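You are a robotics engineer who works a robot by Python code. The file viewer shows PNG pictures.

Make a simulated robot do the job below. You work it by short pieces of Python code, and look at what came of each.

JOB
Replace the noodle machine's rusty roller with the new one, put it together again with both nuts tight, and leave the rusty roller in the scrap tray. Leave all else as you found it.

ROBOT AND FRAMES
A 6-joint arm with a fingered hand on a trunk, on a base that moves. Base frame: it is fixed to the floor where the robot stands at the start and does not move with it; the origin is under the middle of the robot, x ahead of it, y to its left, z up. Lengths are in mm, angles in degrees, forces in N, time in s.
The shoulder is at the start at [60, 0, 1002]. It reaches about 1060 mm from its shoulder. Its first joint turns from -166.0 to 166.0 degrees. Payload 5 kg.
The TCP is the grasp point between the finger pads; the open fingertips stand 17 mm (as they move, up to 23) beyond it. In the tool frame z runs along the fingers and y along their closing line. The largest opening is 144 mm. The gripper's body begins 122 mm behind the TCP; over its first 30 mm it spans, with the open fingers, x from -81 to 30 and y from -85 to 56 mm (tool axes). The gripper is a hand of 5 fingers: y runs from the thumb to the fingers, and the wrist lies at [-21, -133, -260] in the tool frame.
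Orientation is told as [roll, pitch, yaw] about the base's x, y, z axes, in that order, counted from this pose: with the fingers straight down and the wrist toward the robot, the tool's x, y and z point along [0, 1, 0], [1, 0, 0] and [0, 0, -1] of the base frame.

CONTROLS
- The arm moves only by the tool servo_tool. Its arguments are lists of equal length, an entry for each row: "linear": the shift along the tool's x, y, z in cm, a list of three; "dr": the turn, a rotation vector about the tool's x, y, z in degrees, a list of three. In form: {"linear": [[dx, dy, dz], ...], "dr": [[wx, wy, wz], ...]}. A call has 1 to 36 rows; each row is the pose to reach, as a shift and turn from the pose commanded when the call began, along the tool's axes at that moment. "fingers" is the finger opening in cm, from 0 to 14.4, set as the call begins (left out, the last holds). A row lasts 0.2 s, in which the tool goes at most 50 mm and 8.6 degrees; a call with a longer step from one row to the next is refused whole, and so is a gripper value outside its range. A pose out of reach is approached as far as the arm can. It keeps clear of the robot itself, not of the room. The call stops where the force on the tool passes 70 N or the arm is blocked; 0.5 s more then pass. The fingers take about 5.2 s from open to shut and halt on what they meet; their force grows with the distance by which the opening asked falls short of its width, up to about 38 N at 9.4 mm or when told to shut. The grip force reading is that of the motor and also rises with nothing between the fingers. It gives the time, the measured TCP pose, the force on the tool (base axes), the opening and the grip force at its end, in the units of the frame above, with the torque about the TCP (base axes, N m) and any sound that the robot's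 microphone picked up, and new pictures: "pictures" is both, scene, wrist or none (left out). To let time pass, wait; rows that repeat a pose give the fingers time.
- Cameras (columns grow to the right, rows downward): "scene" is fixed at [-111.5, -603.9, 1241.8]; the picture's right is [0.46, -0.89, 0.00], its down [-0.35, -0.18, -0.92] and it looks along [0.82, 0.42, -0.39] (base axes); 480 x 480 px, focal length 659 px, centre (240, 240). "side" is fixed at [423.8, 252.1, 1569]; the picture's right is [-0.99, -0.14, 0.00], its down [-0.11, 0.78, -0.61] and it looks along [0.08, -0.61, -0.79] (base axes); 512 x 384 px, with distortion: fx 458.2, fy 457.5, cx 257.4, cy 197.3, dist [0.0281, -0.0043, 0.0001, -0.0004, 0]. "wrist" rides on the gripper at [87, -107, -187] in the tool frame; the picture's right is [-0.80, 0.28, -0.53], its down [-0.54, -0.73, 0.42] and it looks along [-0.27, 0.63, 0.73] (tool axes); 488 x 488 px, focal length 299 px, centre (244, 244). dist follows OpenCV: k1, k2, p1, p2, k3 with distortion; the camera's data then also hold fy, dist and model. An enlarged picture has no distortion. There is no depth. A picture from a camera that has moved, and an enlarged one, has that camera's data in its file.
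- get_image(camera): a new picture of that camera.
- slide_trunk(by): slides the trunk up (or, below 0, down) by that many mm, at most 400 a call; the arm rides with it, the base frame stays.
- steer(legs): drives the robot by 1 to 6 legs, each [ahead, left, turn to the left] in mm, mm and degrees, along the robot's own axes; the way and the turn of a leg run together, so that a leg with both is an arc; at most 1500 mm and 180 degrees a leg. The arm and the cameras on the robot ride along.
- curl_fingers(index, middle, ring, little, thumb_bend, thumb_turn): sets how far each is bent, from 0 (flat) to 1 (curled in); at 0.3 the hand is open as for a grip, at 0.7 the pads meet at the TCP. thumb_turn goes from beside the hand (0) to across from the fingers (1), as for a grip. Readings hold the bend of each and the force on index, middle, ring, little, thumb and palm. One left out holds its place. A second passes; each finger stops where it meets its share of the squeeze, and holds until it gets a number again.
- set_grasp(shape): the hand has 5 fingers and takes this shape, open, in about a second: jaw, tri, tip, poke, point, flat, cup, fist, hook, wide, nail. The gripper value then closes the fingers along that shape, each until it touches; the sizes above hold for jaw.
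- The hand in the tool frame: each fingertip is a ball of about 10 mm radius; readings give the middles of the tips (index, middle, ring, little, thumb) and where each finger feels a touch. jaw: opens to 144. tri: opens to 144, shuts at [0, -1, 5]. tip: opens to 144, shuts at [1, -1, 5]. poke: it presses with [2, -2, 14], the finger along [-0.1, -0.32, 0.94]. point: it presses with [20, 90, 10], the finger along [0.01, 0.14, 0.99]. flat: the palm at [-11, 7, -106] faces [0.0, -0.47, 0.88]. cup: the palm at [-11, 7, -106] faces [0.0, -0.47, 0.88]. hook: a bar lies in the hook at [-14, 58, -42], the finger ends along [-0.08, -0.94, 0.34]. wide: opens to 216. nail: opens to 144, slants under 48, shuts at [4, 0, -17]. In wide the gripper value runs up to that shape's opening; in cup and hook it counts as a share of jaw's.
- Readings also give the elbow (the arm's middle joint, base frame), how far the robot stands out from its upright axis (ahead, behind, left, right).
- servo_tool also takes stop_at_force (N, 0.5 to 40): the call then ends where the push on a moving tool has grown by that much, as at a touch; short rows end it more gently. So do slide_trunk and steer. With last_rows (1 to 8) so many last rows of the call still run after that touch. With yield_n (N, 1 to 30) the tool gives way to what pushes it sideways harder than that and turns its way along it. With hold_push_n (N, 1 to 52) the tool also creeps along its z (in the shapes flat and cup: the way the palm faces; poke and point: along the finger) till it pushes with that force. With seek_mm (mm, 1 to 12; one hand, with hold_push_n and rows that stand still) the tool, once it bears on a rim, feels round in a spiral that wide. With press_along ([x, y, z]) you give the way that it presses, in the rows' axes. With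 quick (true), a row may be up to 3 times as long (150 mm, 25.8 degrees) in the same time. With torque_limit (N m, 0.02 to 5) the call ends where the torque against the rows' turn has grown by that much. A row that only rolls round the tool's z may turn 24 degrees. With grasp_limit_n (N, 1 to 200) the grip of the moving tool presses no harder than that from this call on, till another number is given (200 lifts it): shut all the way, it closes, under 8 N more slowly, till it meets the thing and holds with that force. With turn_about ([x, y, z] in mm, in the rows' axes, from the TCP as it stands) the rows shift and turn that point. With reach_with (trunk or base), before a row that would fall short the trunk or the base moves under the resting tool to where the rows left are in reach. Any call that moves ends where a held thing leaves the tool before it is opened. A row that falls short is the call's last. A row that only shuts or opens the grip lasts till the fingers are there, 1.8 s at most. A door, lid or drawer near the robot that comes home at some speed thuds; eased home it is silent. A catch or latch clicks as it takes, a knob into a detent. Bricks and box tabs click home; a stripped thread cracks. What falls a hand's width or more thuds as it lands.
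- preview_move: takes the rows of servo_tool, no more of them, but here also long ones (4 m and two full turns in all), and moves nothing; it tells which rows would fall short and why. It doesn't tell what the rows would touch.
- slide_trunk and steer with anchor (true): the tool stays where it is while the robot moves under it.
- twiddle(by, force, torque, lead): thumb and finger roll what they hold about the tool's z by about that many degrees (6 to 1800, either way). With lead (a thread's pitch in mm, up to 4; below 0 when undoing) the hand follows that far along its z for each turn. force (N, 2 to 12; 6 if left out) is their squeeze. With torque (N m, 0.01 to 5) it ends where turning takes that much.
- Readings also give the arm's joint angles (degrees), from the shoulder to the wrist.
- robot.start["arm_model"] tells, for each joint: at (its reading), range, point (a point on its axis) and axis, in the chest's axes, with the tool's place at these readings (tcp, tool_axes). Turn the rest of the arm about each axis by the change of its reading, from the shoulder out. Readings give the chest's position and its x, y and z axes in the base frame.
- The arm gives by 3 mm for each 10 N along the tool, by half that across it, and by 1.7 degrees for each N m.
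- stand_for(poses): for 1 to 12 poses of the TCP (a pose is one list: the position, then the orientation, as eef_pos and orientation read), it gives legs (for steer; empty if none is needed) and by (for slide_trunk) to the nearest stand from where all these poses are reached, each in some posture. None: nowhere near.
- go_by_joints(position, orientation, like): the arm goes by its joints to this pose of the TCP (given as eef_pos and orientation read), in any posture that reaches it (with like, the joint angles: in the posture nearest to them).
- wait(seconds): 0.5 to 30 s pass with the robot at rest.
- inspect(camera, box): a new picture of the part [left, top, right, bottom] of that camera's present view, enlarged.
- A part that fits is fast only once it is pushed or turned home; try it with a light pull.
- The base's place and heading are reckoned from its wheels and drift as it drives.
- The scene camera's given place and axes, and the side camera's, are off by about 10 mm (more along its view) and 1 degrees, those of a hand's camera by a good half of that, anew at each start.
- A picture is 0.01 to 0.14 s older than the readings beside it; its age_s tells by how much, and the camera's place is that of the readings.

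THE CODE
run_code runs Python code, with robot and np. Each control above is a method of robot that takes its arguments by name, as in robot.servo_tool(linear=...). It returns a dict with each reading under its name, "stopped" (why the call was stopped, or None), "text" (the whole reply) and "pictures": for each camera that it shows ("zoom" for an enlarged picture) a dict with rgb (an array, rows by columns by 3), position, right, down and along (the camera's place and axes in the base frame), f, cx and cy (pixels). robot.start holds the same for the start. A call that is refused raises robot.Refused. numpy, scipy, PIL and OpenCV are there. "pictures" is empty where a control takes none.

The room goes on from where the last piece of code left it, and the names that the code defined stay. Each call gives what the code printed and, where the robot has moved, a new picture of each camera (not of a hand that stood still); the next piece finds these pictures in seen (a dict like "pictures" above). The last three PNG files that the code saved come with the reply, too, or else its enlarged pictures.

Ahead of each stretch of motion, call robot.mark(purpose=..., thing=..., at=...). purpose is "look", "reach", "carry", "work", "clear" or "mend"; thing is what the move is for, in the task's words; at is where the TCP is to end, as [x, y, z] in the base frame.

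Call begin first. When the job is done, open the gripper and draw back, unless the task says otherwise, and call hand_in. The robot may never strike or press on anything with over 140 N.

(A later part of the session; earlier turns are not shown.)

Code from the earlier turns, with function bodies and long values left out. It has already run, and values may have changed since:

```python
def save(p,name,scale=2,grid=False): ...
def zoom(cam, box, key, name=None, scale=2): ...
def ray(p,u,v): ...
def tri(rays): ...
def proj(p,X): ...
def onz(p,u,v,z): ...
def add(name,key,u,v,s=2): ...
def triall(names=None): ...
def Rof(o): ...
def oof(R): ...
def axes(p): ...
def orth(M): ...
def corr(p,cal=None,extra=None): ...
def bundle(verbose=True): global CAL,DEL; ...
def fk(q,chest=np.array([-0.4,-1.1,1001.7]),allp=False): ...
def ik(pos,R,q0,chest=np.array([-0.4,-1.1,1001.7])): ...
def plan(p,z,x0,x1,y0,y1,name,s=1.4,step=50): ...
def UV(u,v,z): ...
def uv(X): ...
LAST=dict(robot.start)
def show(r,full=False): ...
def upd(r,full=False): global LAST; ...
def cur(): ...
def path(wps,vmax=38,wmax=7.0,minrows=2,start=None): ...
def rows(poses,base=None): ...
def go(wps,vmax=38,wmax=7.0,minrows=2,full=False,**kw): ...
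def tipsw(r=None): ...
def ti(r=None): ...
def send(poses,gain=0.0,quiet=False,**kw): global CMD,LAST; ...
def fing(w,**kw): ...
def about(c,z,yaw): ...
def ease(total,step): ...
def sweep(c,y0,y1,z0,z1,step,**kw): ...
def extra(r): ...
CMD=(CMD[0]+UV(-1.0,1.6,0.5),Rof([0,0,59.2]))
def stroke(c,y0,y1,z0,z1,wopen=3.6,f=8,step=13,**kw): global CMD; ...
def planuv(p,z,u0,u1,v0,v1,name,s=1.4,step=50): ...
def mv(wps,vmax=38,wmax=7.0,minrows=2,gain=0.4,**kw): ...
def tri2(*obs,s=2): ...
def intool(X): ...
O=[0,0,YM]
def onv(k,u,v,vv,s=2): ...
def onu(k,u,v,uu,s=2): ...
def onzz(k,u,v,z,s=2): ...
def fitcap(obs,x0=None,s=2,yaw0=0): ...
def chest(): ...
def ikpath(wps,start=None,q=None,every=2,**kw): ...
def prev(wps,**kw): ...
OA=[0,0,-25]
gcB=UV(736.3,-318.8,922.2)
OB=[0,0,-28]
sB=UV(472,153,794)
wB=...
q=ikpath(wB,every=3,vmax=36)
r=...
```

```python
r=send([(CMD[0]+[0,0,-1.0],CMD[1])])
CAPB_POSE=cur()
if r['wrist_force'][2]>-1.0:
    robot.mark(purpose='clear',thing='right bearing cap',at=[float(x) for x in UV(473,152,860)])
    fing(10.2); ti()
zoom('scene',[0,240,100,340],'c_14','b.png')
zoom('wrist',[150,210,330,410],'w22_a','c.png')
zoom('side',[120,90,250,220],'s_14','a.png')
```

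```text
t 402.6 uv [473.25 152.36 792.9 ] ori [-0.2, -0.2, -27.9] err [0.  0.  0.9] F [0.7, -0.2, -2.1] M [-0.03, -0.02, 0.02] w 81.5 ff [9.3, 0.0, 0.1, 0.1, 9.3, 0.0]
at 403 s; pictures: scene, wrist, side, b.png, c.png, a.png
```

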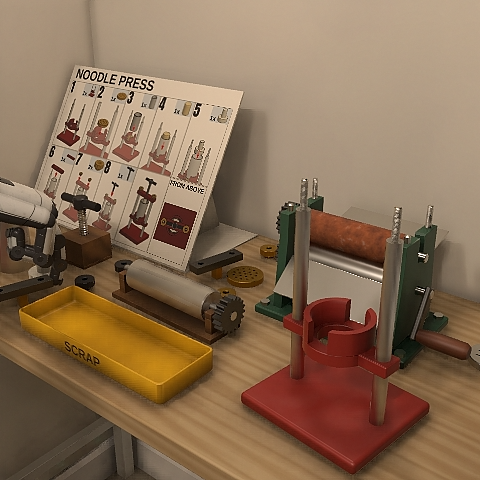

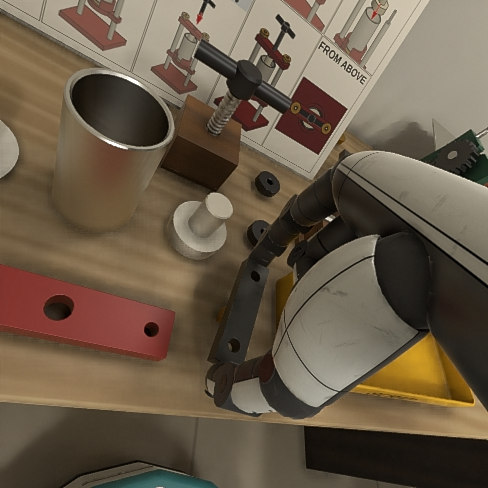

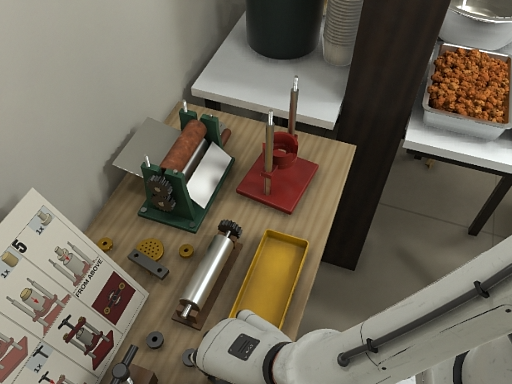

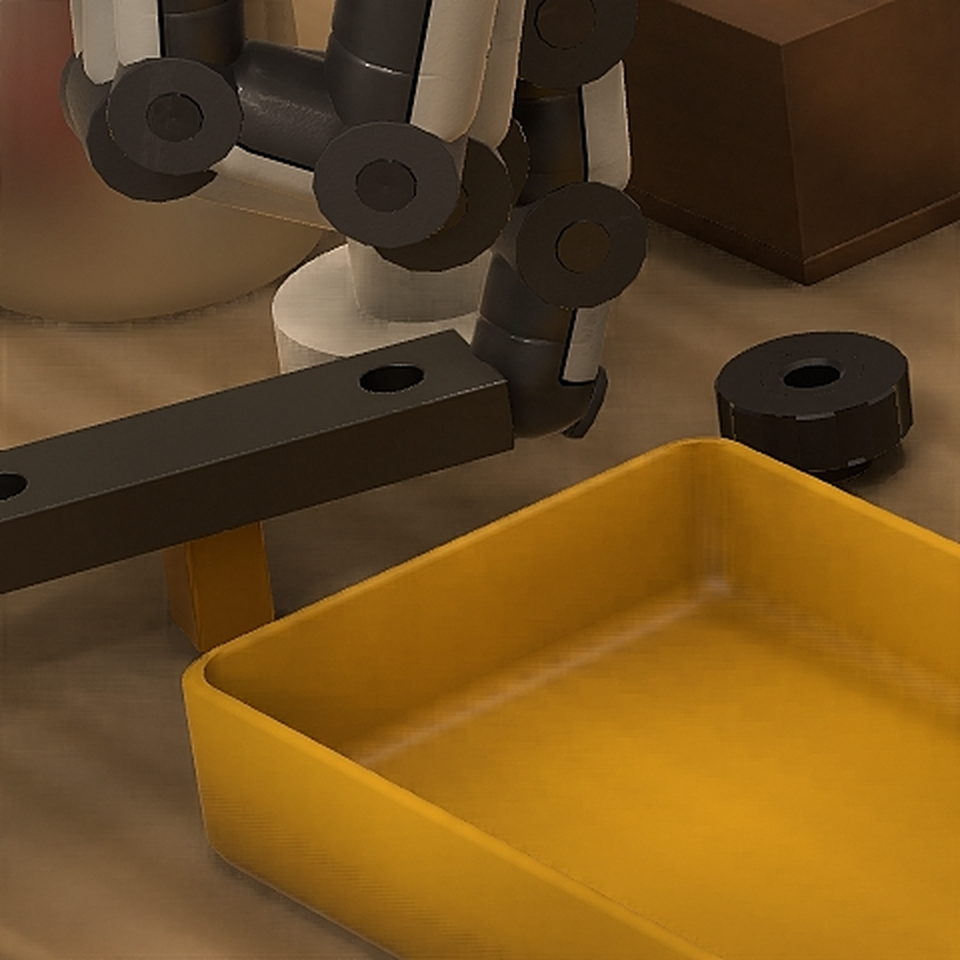

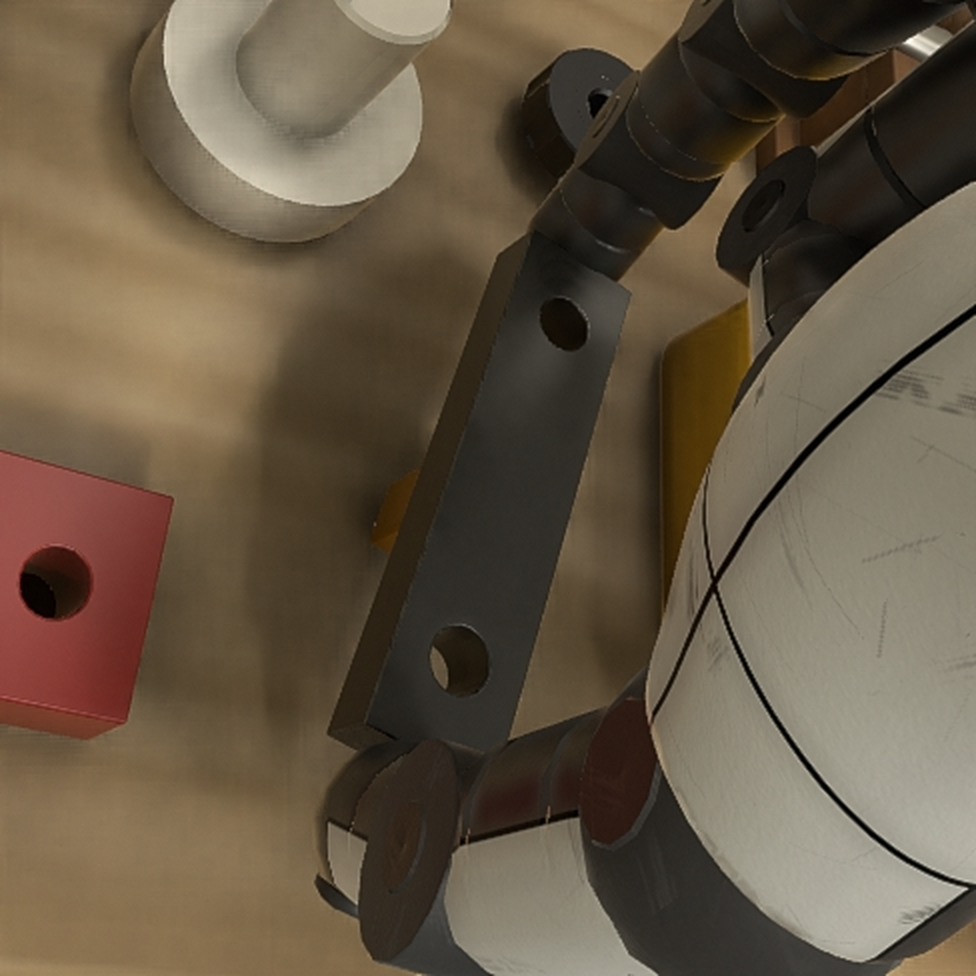

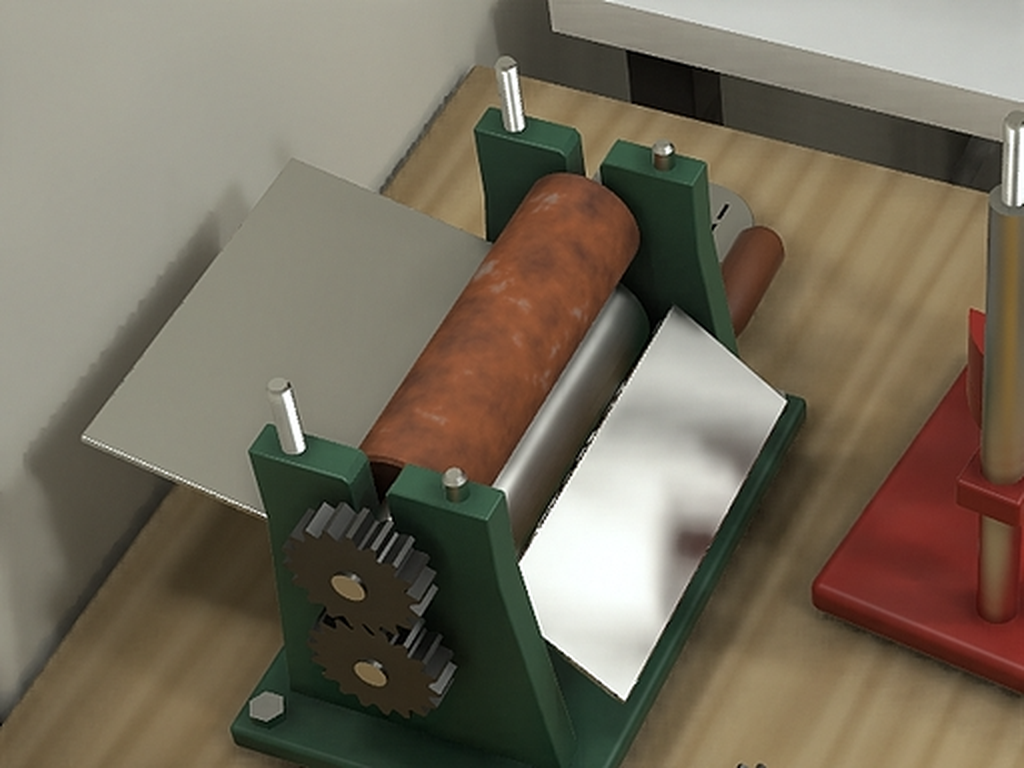

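```python
def rest(t=0.5):
    global LAST
    r=robot.wait(seconds=t); LAST=r; print('rest uv',uv(r['eef_pos']),r['orientation'],'F',r.get('mean force',r['wrist_force']),'M',r['moment'],'w',r['width'],r['finger forces']); return r
r=rest()
if r.get('mean force',r['wrist_force'])[2]<-1.0:
    r=send([(CMD[0]+[0,0,-d],CMD[1]) for d in (0.7,1.4,2.1,2.8,3.5)],stop_at_force=2)
    r=rest()
CAPB_POSE=cur()
if r.get('mean force',r['wrist_force'])[2]>-1.0:
    robot.mark(purpose='clear',thing='right bearing cap',at=[float(x) for x in UV(473,152,860)])
    fing(10.2); ti()
zoom('scene',[0,240,100,340],'c_14','b.png')
zoom('wrist',[150,210,330,410],'w22_a','c.png')
```

```text
rest uv [473.25 152.36 792.9 ] [-0.2, -0.2, -27.9] F [-0.36, -0.05, -1.64] M [0.02, -0.03, 0.02] w 81.5 [9.4, 0.0, 0.0, 0.0, 9.3, 0.0]
t 404.0 uv [473.8  152.17 792.9 ] ori [-0.2, -0.2, -27.9] err [0. 0. 0.] F [-0.8, -0.5, 1.2] M [0.02, -0.01, -0.04] w 81.8 ff [8.9, 0.1, 0.1, 0.1, 9.2, 0.0] stopped in row 2: the force on the tool changed by as much as was asked; the commanded pose now lies on the row's line, as far along as the tool got 
rest uv [473.78 152.27 793.  ] [-0.2, -0.2, -27.9] F [-0.49, -0.33, -0.49] M [-0.02, 0.0, -0.02] w 82.1 [8.8, 0.1, 0.0, 0.1, 9.2, 0.0]
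t 406.0 uv [472.64 152.85 792.1 ] ori [-0.2, -0.1, -27.9] err [-1.16  0.67 -0.8 ] F [-0.2, 0.2, -0.1] M [-0.03, -0.01, -0.04] w 102.5 ff [0.0, 0.0, 0.0, 0.0, 0.0, 0.1]  
tips tool [-0.6, 61.4, 6.5] [0.3, -62.4, 3.8] uv [531.5  135.32 785.71] [412.74 170.32 788.19]
at 406 s; pictures: scene, wrist, side, b.png, c.png
```

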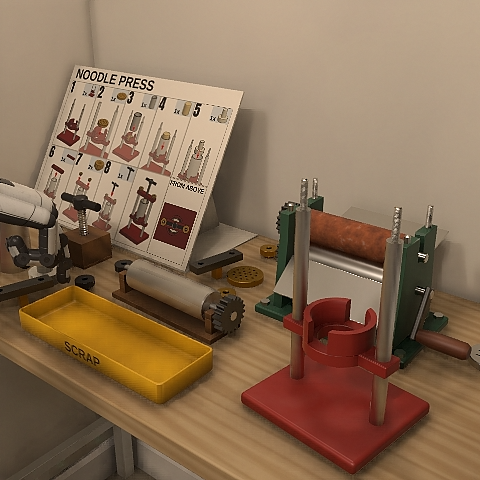

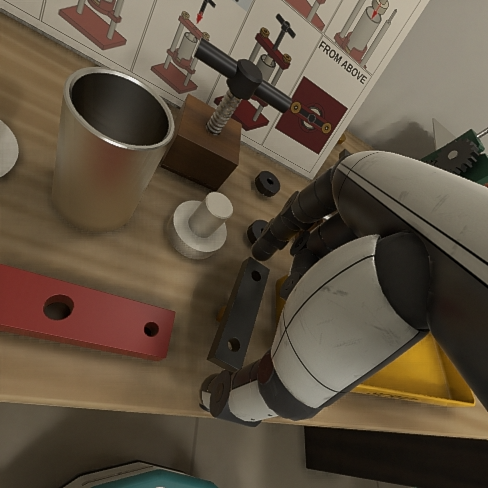

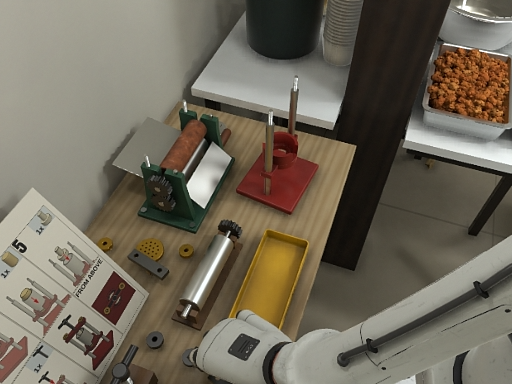

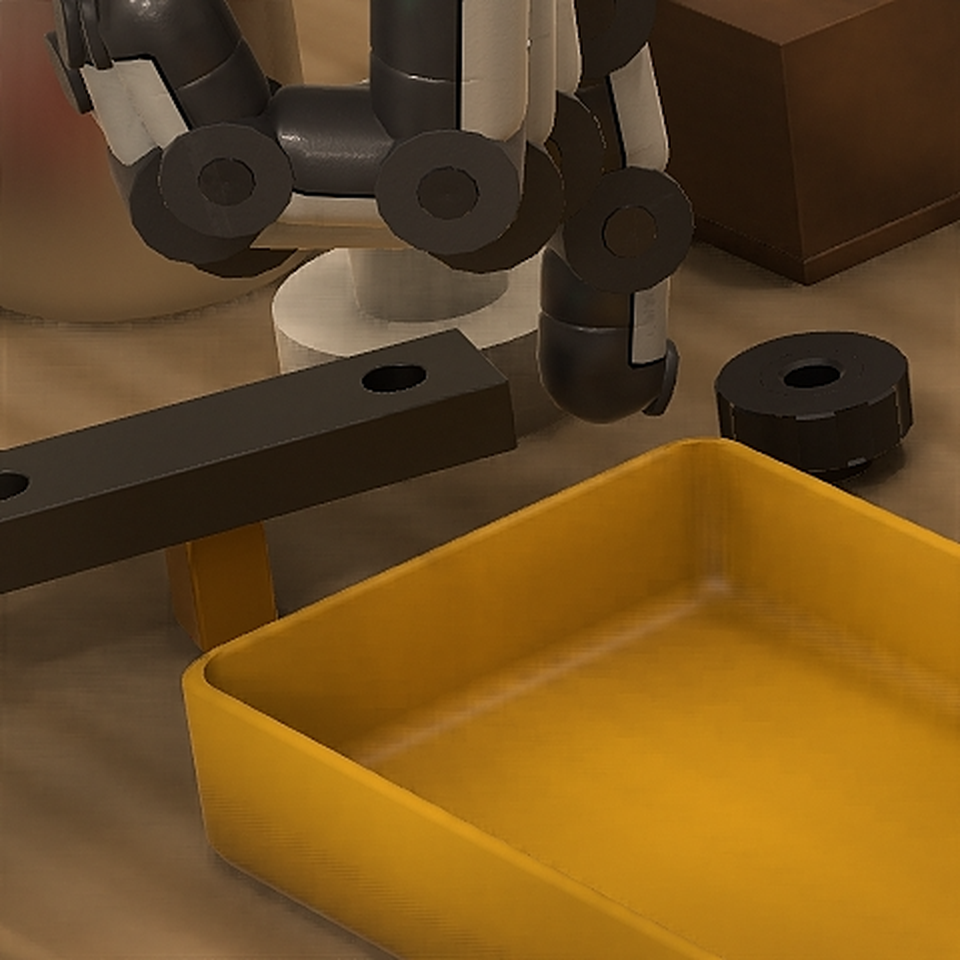

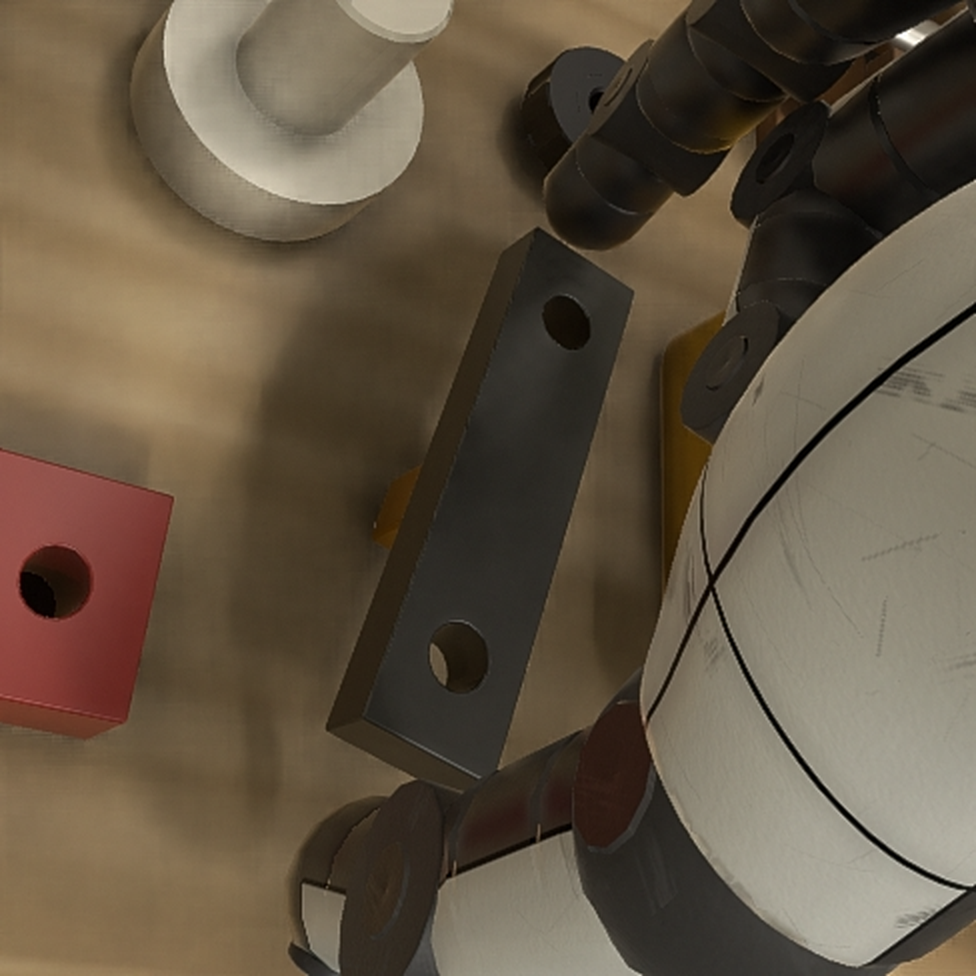

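```python
print('feed tray/chute', onv('s_14',490,243,-311),onv('s_14',675,306,-311),onv('s_14',519,567,-155))
mv([(UV(473,152.5,835),OB),(UV(485,125,885),[0,0,-25])],vmax=30)
gR=UV(735.8,-224,888)
robot.mark(purpose='reach',thing='rusty roller',at=[float(x) for x in gR])
r=robot.set_grasp(shape='tri'); LAST=r; print(r['fingertips'])
mv([(UV(600,-20,975),[0,0,-18]),(UV(715,-175,990),O),(gR+[0,0,75],O),(gR+[0,0,40],O)],vmax=34,fingers=6.6,gain=0.6)
print(LAST['fingertips']); print(np.array([uv(t) for t in tipsw()]))
zoom('side',[120,90,250,220],'s_15','a.png')
zoom('scene',[290,130,450,290],'c_15','b.png')
```

```text
feed tray/chute [ 779.59 -311.    853.21] [ 703.02 -311.    845.69] [ 691.38 -155.    871.67]
t 407.8 uv [483.48 125.19 884.6 ] ori [0.4, 0.3, -25.0] err [-1.52  0.19 -0.4 ] F [0.7, 0.3, 0.6] M [-0.01, 0.03, -0.02] w 102.6 ff [0.0, 0.0, 0.0, 0.1, 0.1, 0.0]  
[[12.6, 81.1, 4.9], [-13.5, 73.4, 7.0], [-34.5, -10.5, -78.9], [-52.4, -12.1, -87.9], [0.2, -82.0, 2.5]]
t 412.9 uv [ 734.79 -224.51  928.7 ] ori [0.0, 0.0, -11.9] err [-1.01 -0.51  0.7 ] F [-0.5, 0.4, 1.0] M [-0.01, 0.01, -0.01] w 65.2 ff [0.0, 0.1, 0.0, 0.1, 0.0, 0.0]  
[[11.2, 43.3, 5.5], [-13.6, 42.9, 6.1], [-34.5, -10.5, -78.9], [-52.4, -12.1, -87.9], [1.0, -44.5, 4.3]]
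[[ 778.09 -213.31  923.2 ]
 [ 777.69 -238.11  922.6 ]
 [ 724.29 -259.01 1007.6 ]
 [ 722.69 -276.91 1016.6 ]
 [ 690.29 -223.51  924.4 ]]
at 413 s; pictures: scene, wrist, side, a.png, b.png
```

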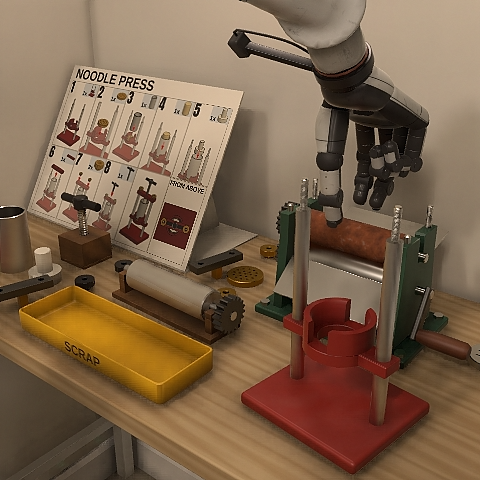

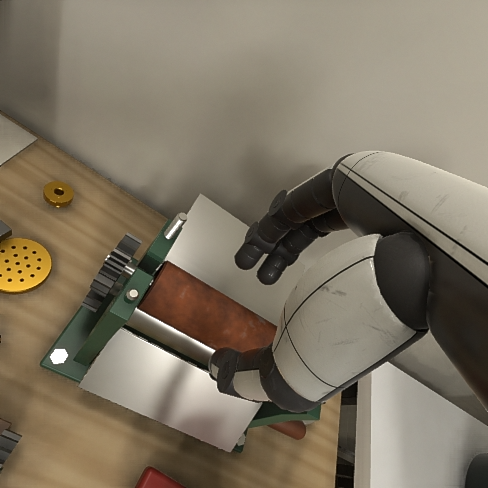

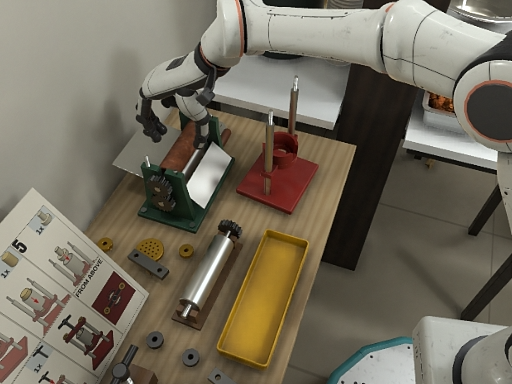

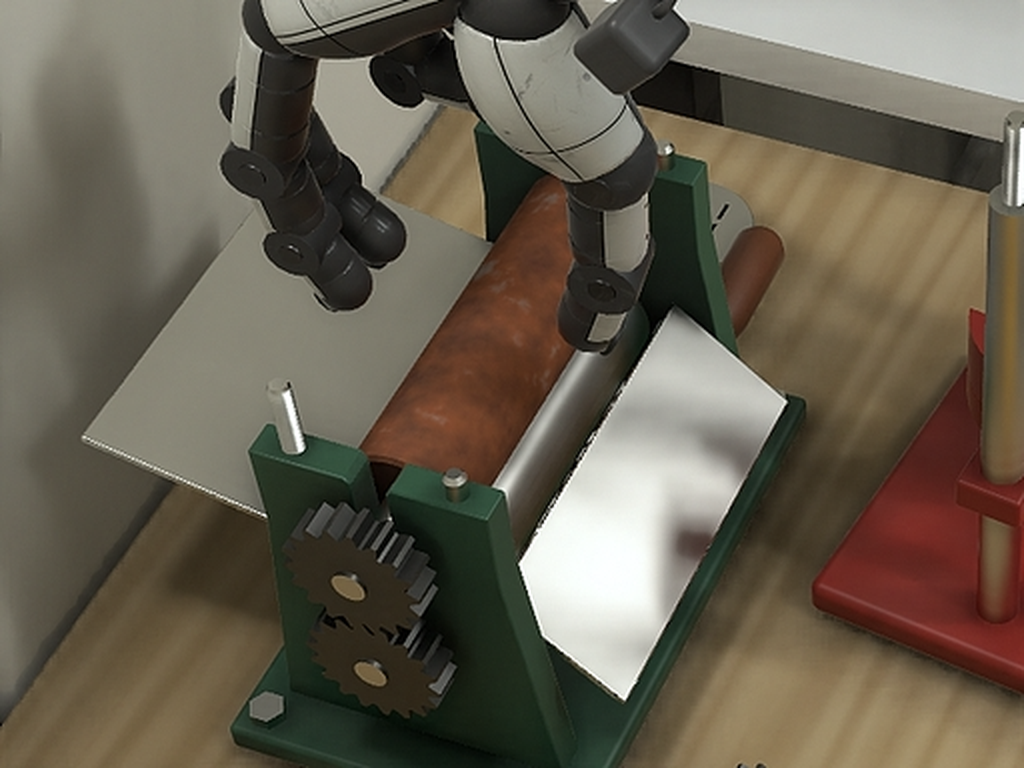

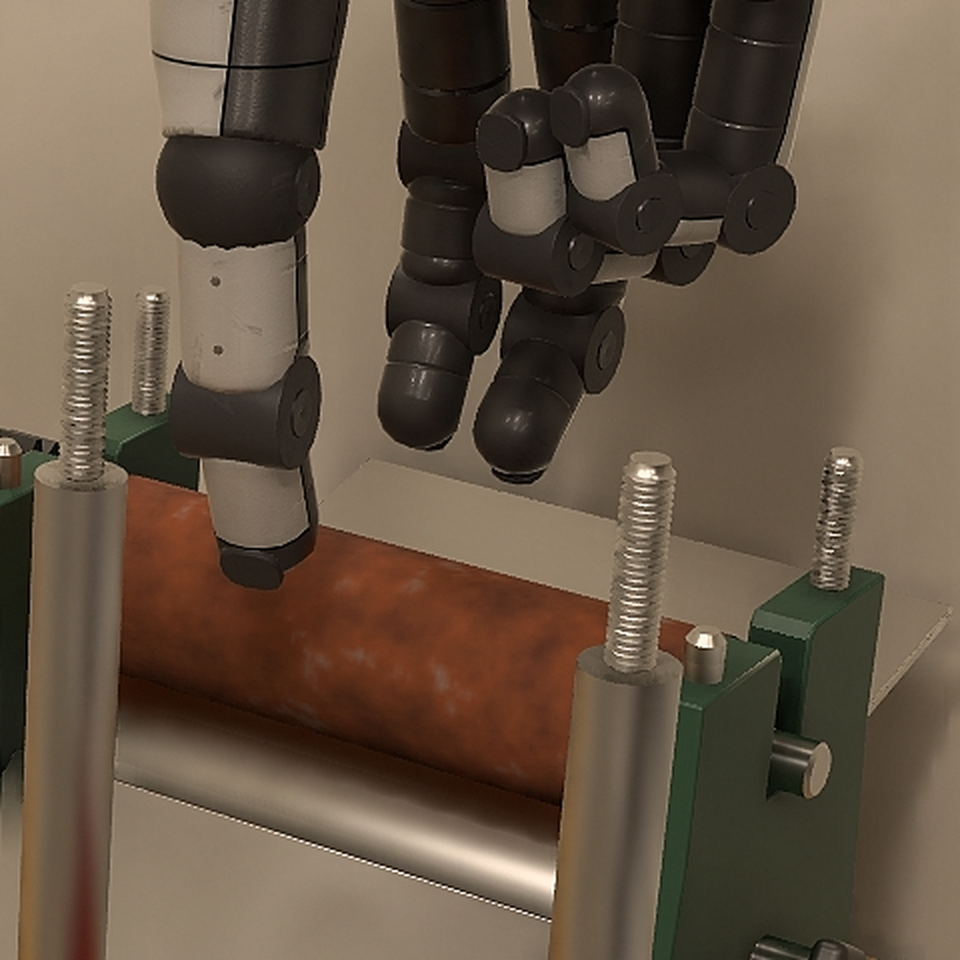

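```python
def t3():
    print('tips',[LAST['fingertips'][i] for i in (0,1,4)],'touch',LAST.get('touch'))
mv([(gR,O)],vmax=14,gain=0.5)
r=send([(gR,Rof(O))]*8,fingers=0,grasp_limit_n=32,gain=0.3); t3()
assert 35<r['width']<52
GR0=cur()
zoom('wrist',[60,180,340,460],'w23_a','a.png')
robot.mark(purpose='carry',thing='rusty roller',at=[float(x) for x in UV(478,-28,805)])
r=send([(gR+[0,0,d],Rof(O)) for d in (2,5,9,13,16,18)],stop_at_force=35); t3()
zoom('wrist',[60,180,340,460],'w24_a','c.png')
zoom('scene',[290,160,450,320],'c_16','b.png')
```

```text
t 415.0 uv [ 736.09 -223.93  887.8 ] ori [0.0, 0.0, -11.9] err [ 0.29  0.07 -0.2 ] F [0.0, 0.6, -0.3] M [0.07, -0.02, -0.02] w 65.2 ff [0.0, 0.0, 0.1, 0.1, 0.0, 0.1]  
t 417.9 uv [ 735.98 -223.85  887.3 ] ori [0.1, 0.1, -11.8] err [ 0.18  0.15 -0.7 ] F [1.9, 1.4, -0.6] M [0.02, -0.05, 0.05] w 38.2 ff [15.8, 13.7, 0.0, 0.0, 27.7, 0.1]  
tips [[11.7, 29.0, 6.5], [-13.4, 29.1, 4.7], [-0.2, -30.6, 4.0]] touch [[12.0, 22.4, 5.3], [-13.5, 22.1, 5.0], None, None, [0.4, -22.1, 4.1]]
t 419.6 uv [ 734.76 -223.9   904.5 ] ori [0.1, 0.3, -11.9] err [-1.04  0.1  -1.5 ] F [1.0, 0.1, -8.5] M [0.0, 0.01, 0.01] w 37.4 ff [15.4, 13.3, 0.0, 0.0, 27.0, 0.0]  
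tips [[11.7, 29.0, 6.5], [-13.4, 29.1, 4.7], [-0.2, -30.6, 4.0]] touch [[11.3, 22.0, 5.8], [-12.6, 22.5, 4.8], None, None, [-0.1, -22.2, 3.9]]
at 420 s; pictures: scene, wrist, side, a.png, c.png, b.png
```

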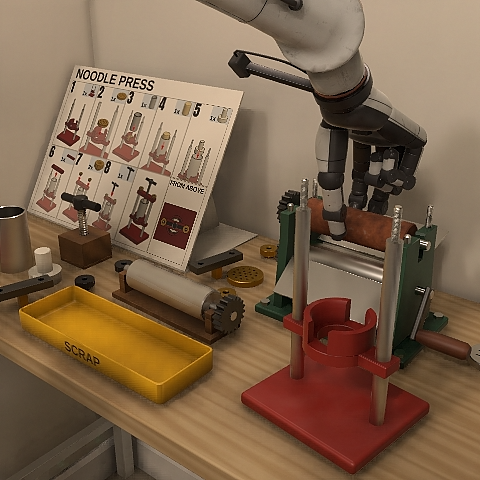

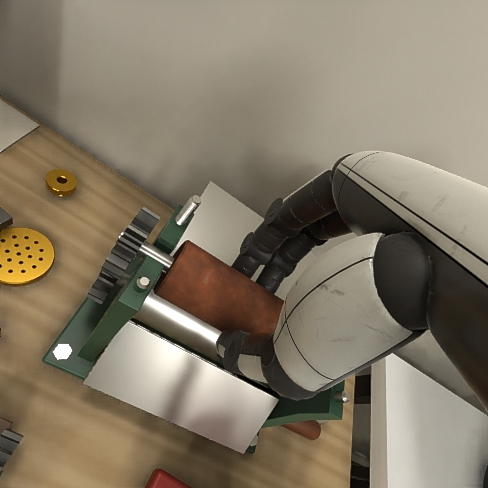

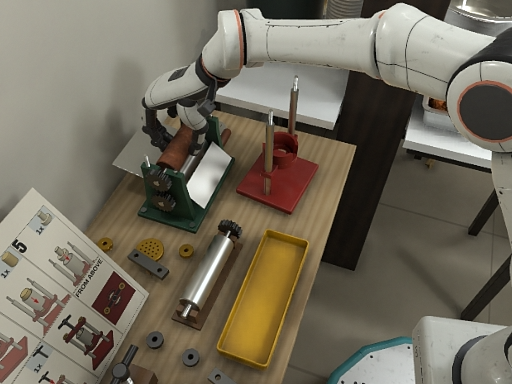

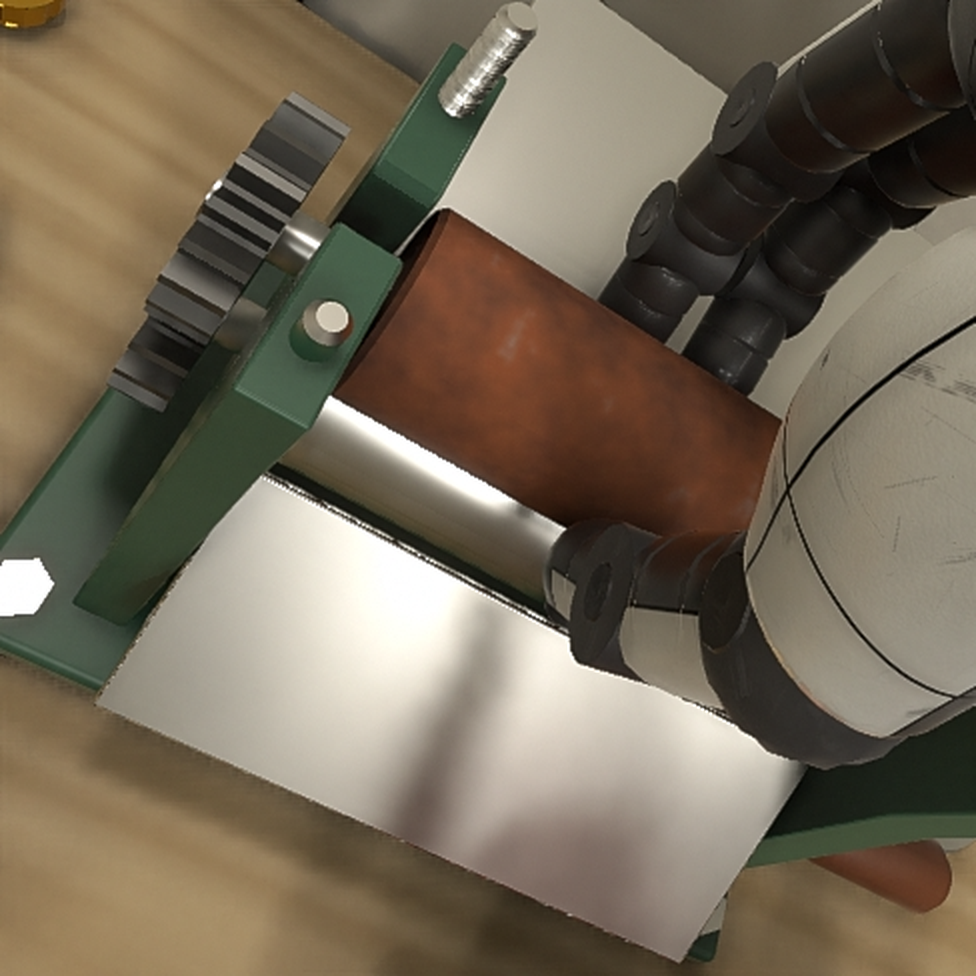

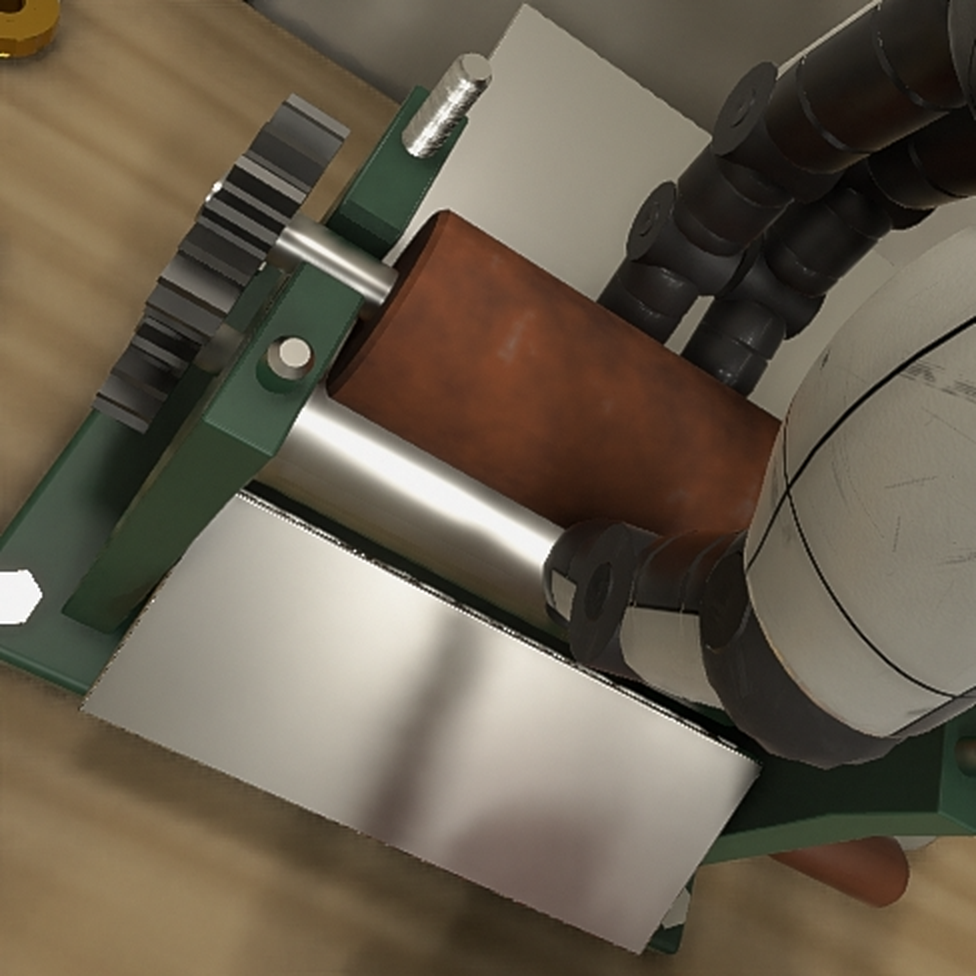

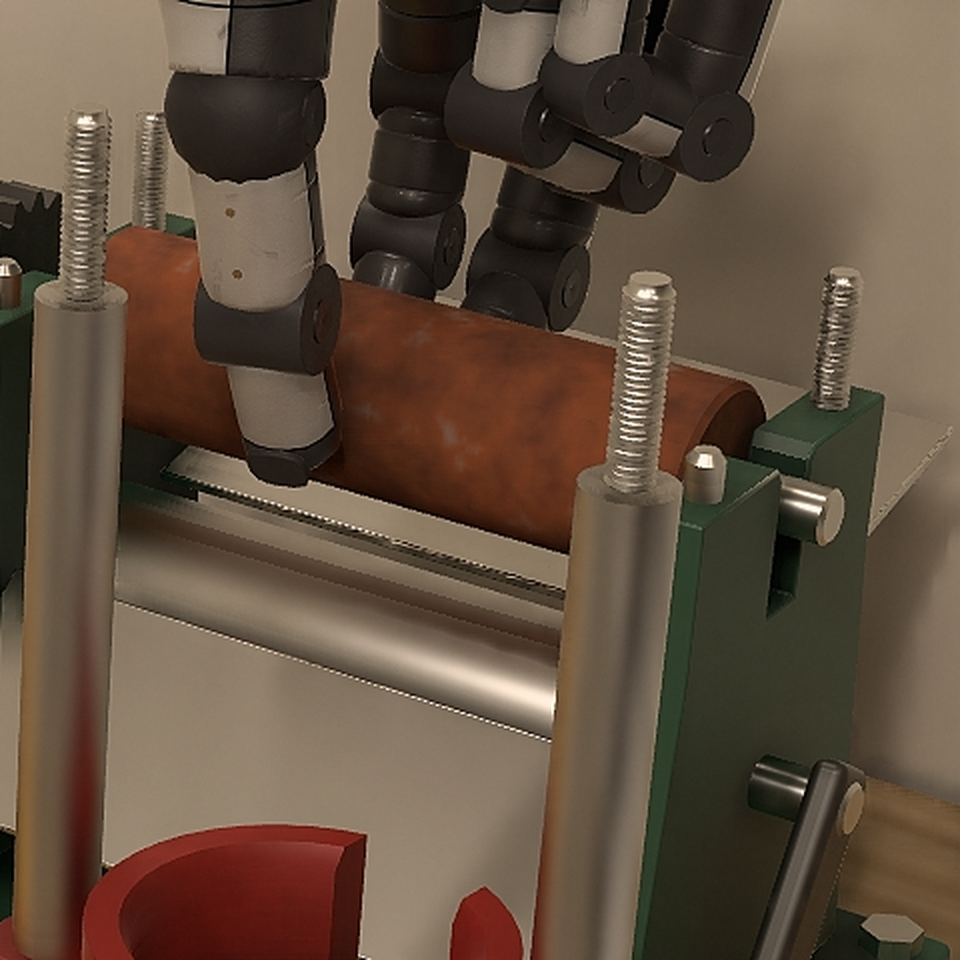

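```python
gT=UV(478.2,-30,807)
wR=[(gR+[0,0,50],O),(gR+UV(-1,2,85),O),(UV(700,-125,992),O),(UV(620,-50,965),O),(UV(500,-30,890),O),(gT+[0,0,40],O),(gT+[0,0,14],O)]
mv(wR,vmax=26,gain=0.8); t3()
r=send([(gT+[0,0,d],Rof(O)) for d in (10,6,3,1,0)],stop_at_force=3); t3()
zoom('scene',[60,250,220,410],'c_17','b.png')
zoom('wrist',[60,180,340,460],'w25_a','c.png')
```

```text
t 425.3 uv [475.74 -29.64 822.2 ] ori [0.0, 0.2, -11.9] err [-2.46  0.36  1.2 ] F [-0.5, -0.1, -7.5] M [-0.01, -0.01, 0.05] w 37.1 ff [15.4, 12.8, 0.0, 0.0, 27.9, 0.1]  
tips [[13.1, 29.0, 5.9], [-12.7, 29.5, 4.6], [0.0, -31.0, 4.4]] touch [[12.6, 22.1, 5.1], [-13.2, 21.7, 5.0], None, None, [0.1, -23.1, 4.2]]
t 426.7 uv [480.22 -31.04 805.7 ] ori [0.0, 0.2, -11.9] err [ 2.02 -1.04 -1.3 ] F [0.0, 1.1, -7.8] M [-0.01, -0.01, 0.02] w 36.8 ff [15.8, 13.0, 0.1, 0.1, 28.3, 0.0]  
tips [[13.1, 29.0, 5.9], [-12.7, 29.5, 4.6], [-0.6, -28.9, 3.4]] touch [[13.5, 22.1, 5.2], [-13.0, 22.5, 4.7], None, None, [0.7, -23.0, 3.3]]
at 427 s; pictures: scene, wrist, side, b.png, c.png
```

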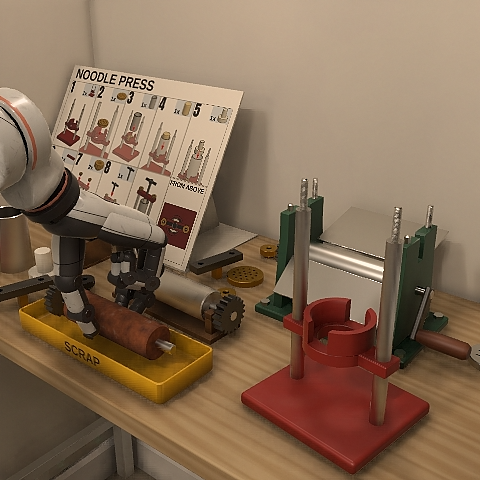

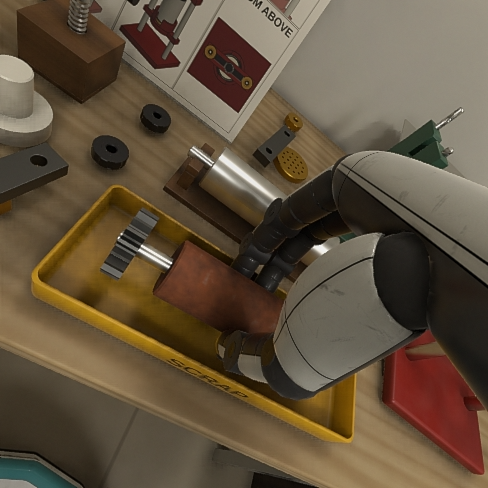

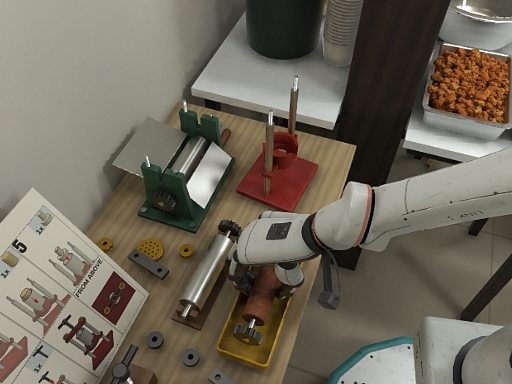

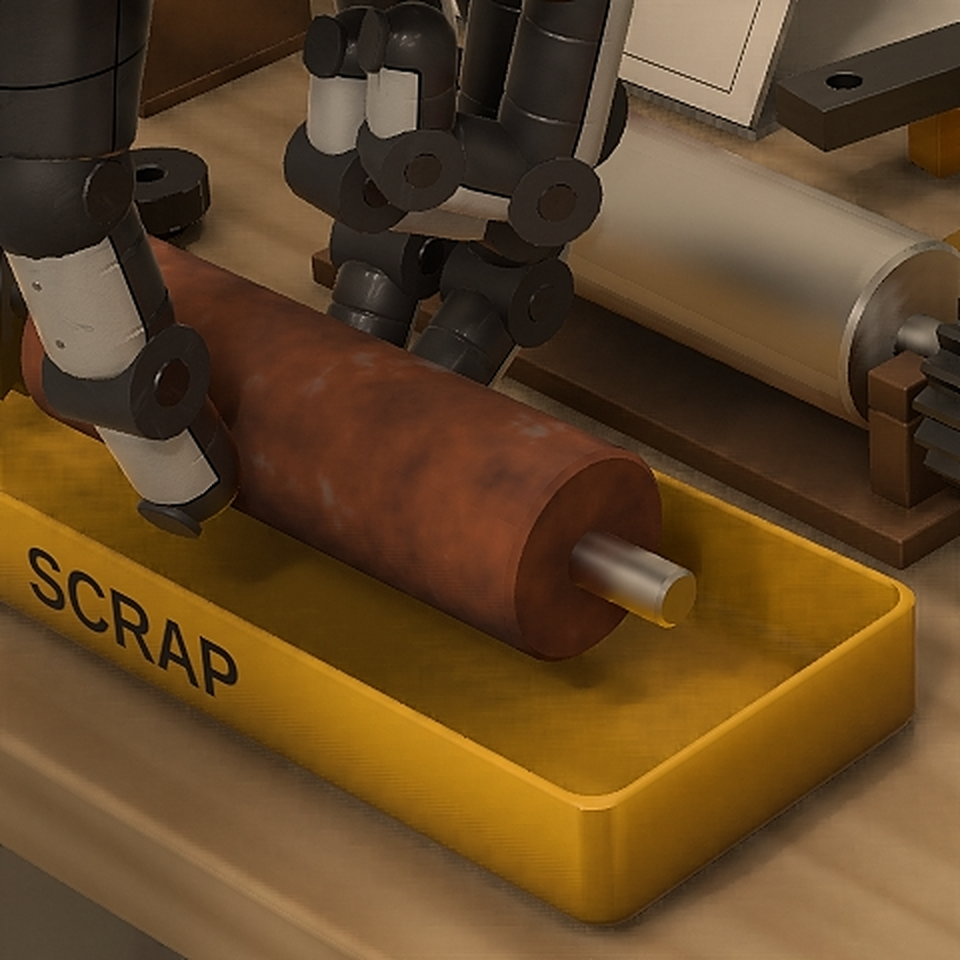

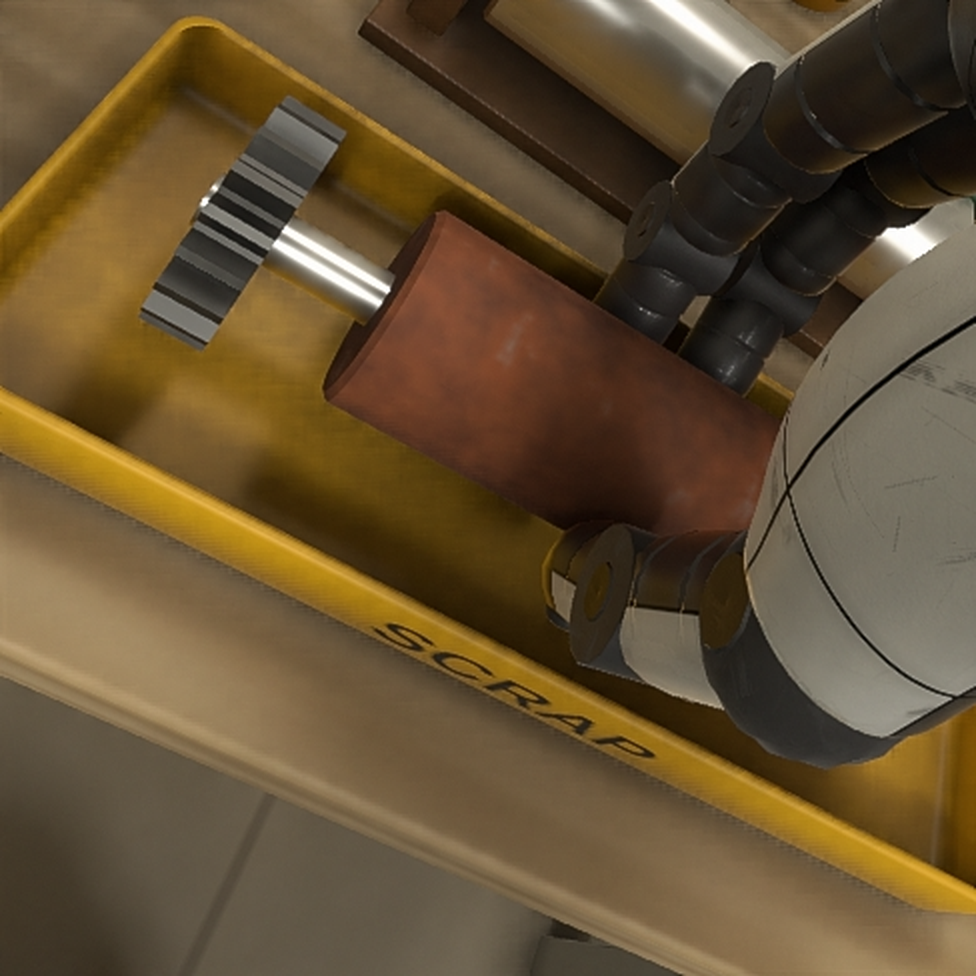

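```python
robot.mark(purpose='clear',thing='rusty roller',at=[float(x) for x in gT+[0,0,60]])
CMD=(CMD[0]+UV(1.6,-0.8,-1.0),CMD[1])
r=send([(UV(478.4,-30.5,806.3),Rof(O))]*4,fingers=4.8,gain=0.3); t3(); print(extra(r))
zoom('scene',[0,230,260,490],'c_17','b.png')
zoom('wrist',[140,120,300,280],'w26_a','c.png')
zoom('side',[150,205,290,340],'s_17','a.png')
```

```text
t 428.0 uv [478.3  -30.63 804.4 ] ori [0.0, 0.1, -11.9] err [-0.1  -0.13 -1.9 ] F [0.6, -0.9, -0.8] M [-0.03, 0.0, 0.05] w 48.4 ff [0.1, 0.0, 0.0, 0.0, 0.0, 0.0]  
tips [[12.9, 33.8, 5.9], [-11.7, 34.9, 5.6], [-0.7, -36.4, 4.3]] touch None
{"joints allow a turn about the tool's z of": [0.0, -110.0]}
Traceback (most recent call last):
  File "code43", line 5, in <module>
    zoom('scene',[0,230,260,490],'c_17','b.png')
    ~~~~^^^^^^^^^^^^^^^^^^^^^^^^^^^^^^^^^^^^^^^^
  File "code4", line 12, in zoom
    r = robot.inspect(camera=cam, box=box)
Refused: 490 is not a number from 0 to 480
at 428 s; pictures: scene, wrist, side
```

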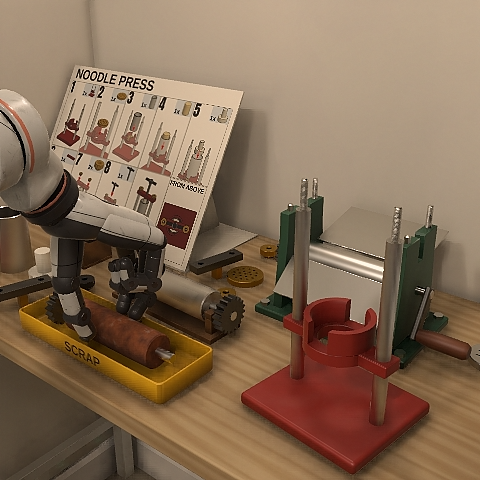

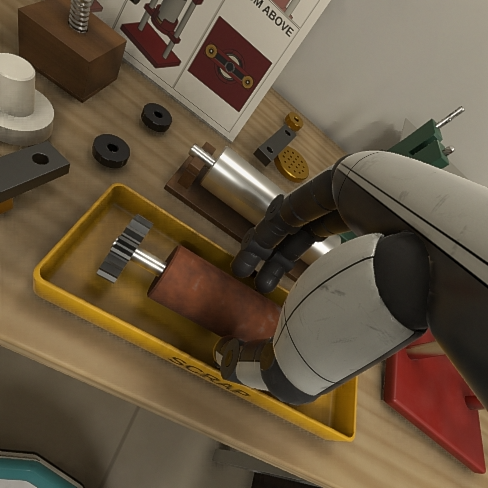

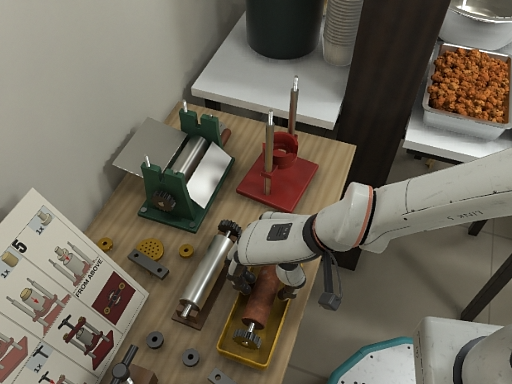

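```python
zoom('scene',[170,265,260,355],'c_17','b.png')
zoom('wrist',[165,125,275,235],'w26_a','c.png')
zoom('side',[160,210,270,335],'s_17','a.png')
```

```text
at 428 s; pictures: b.png, c.png, a.png
```

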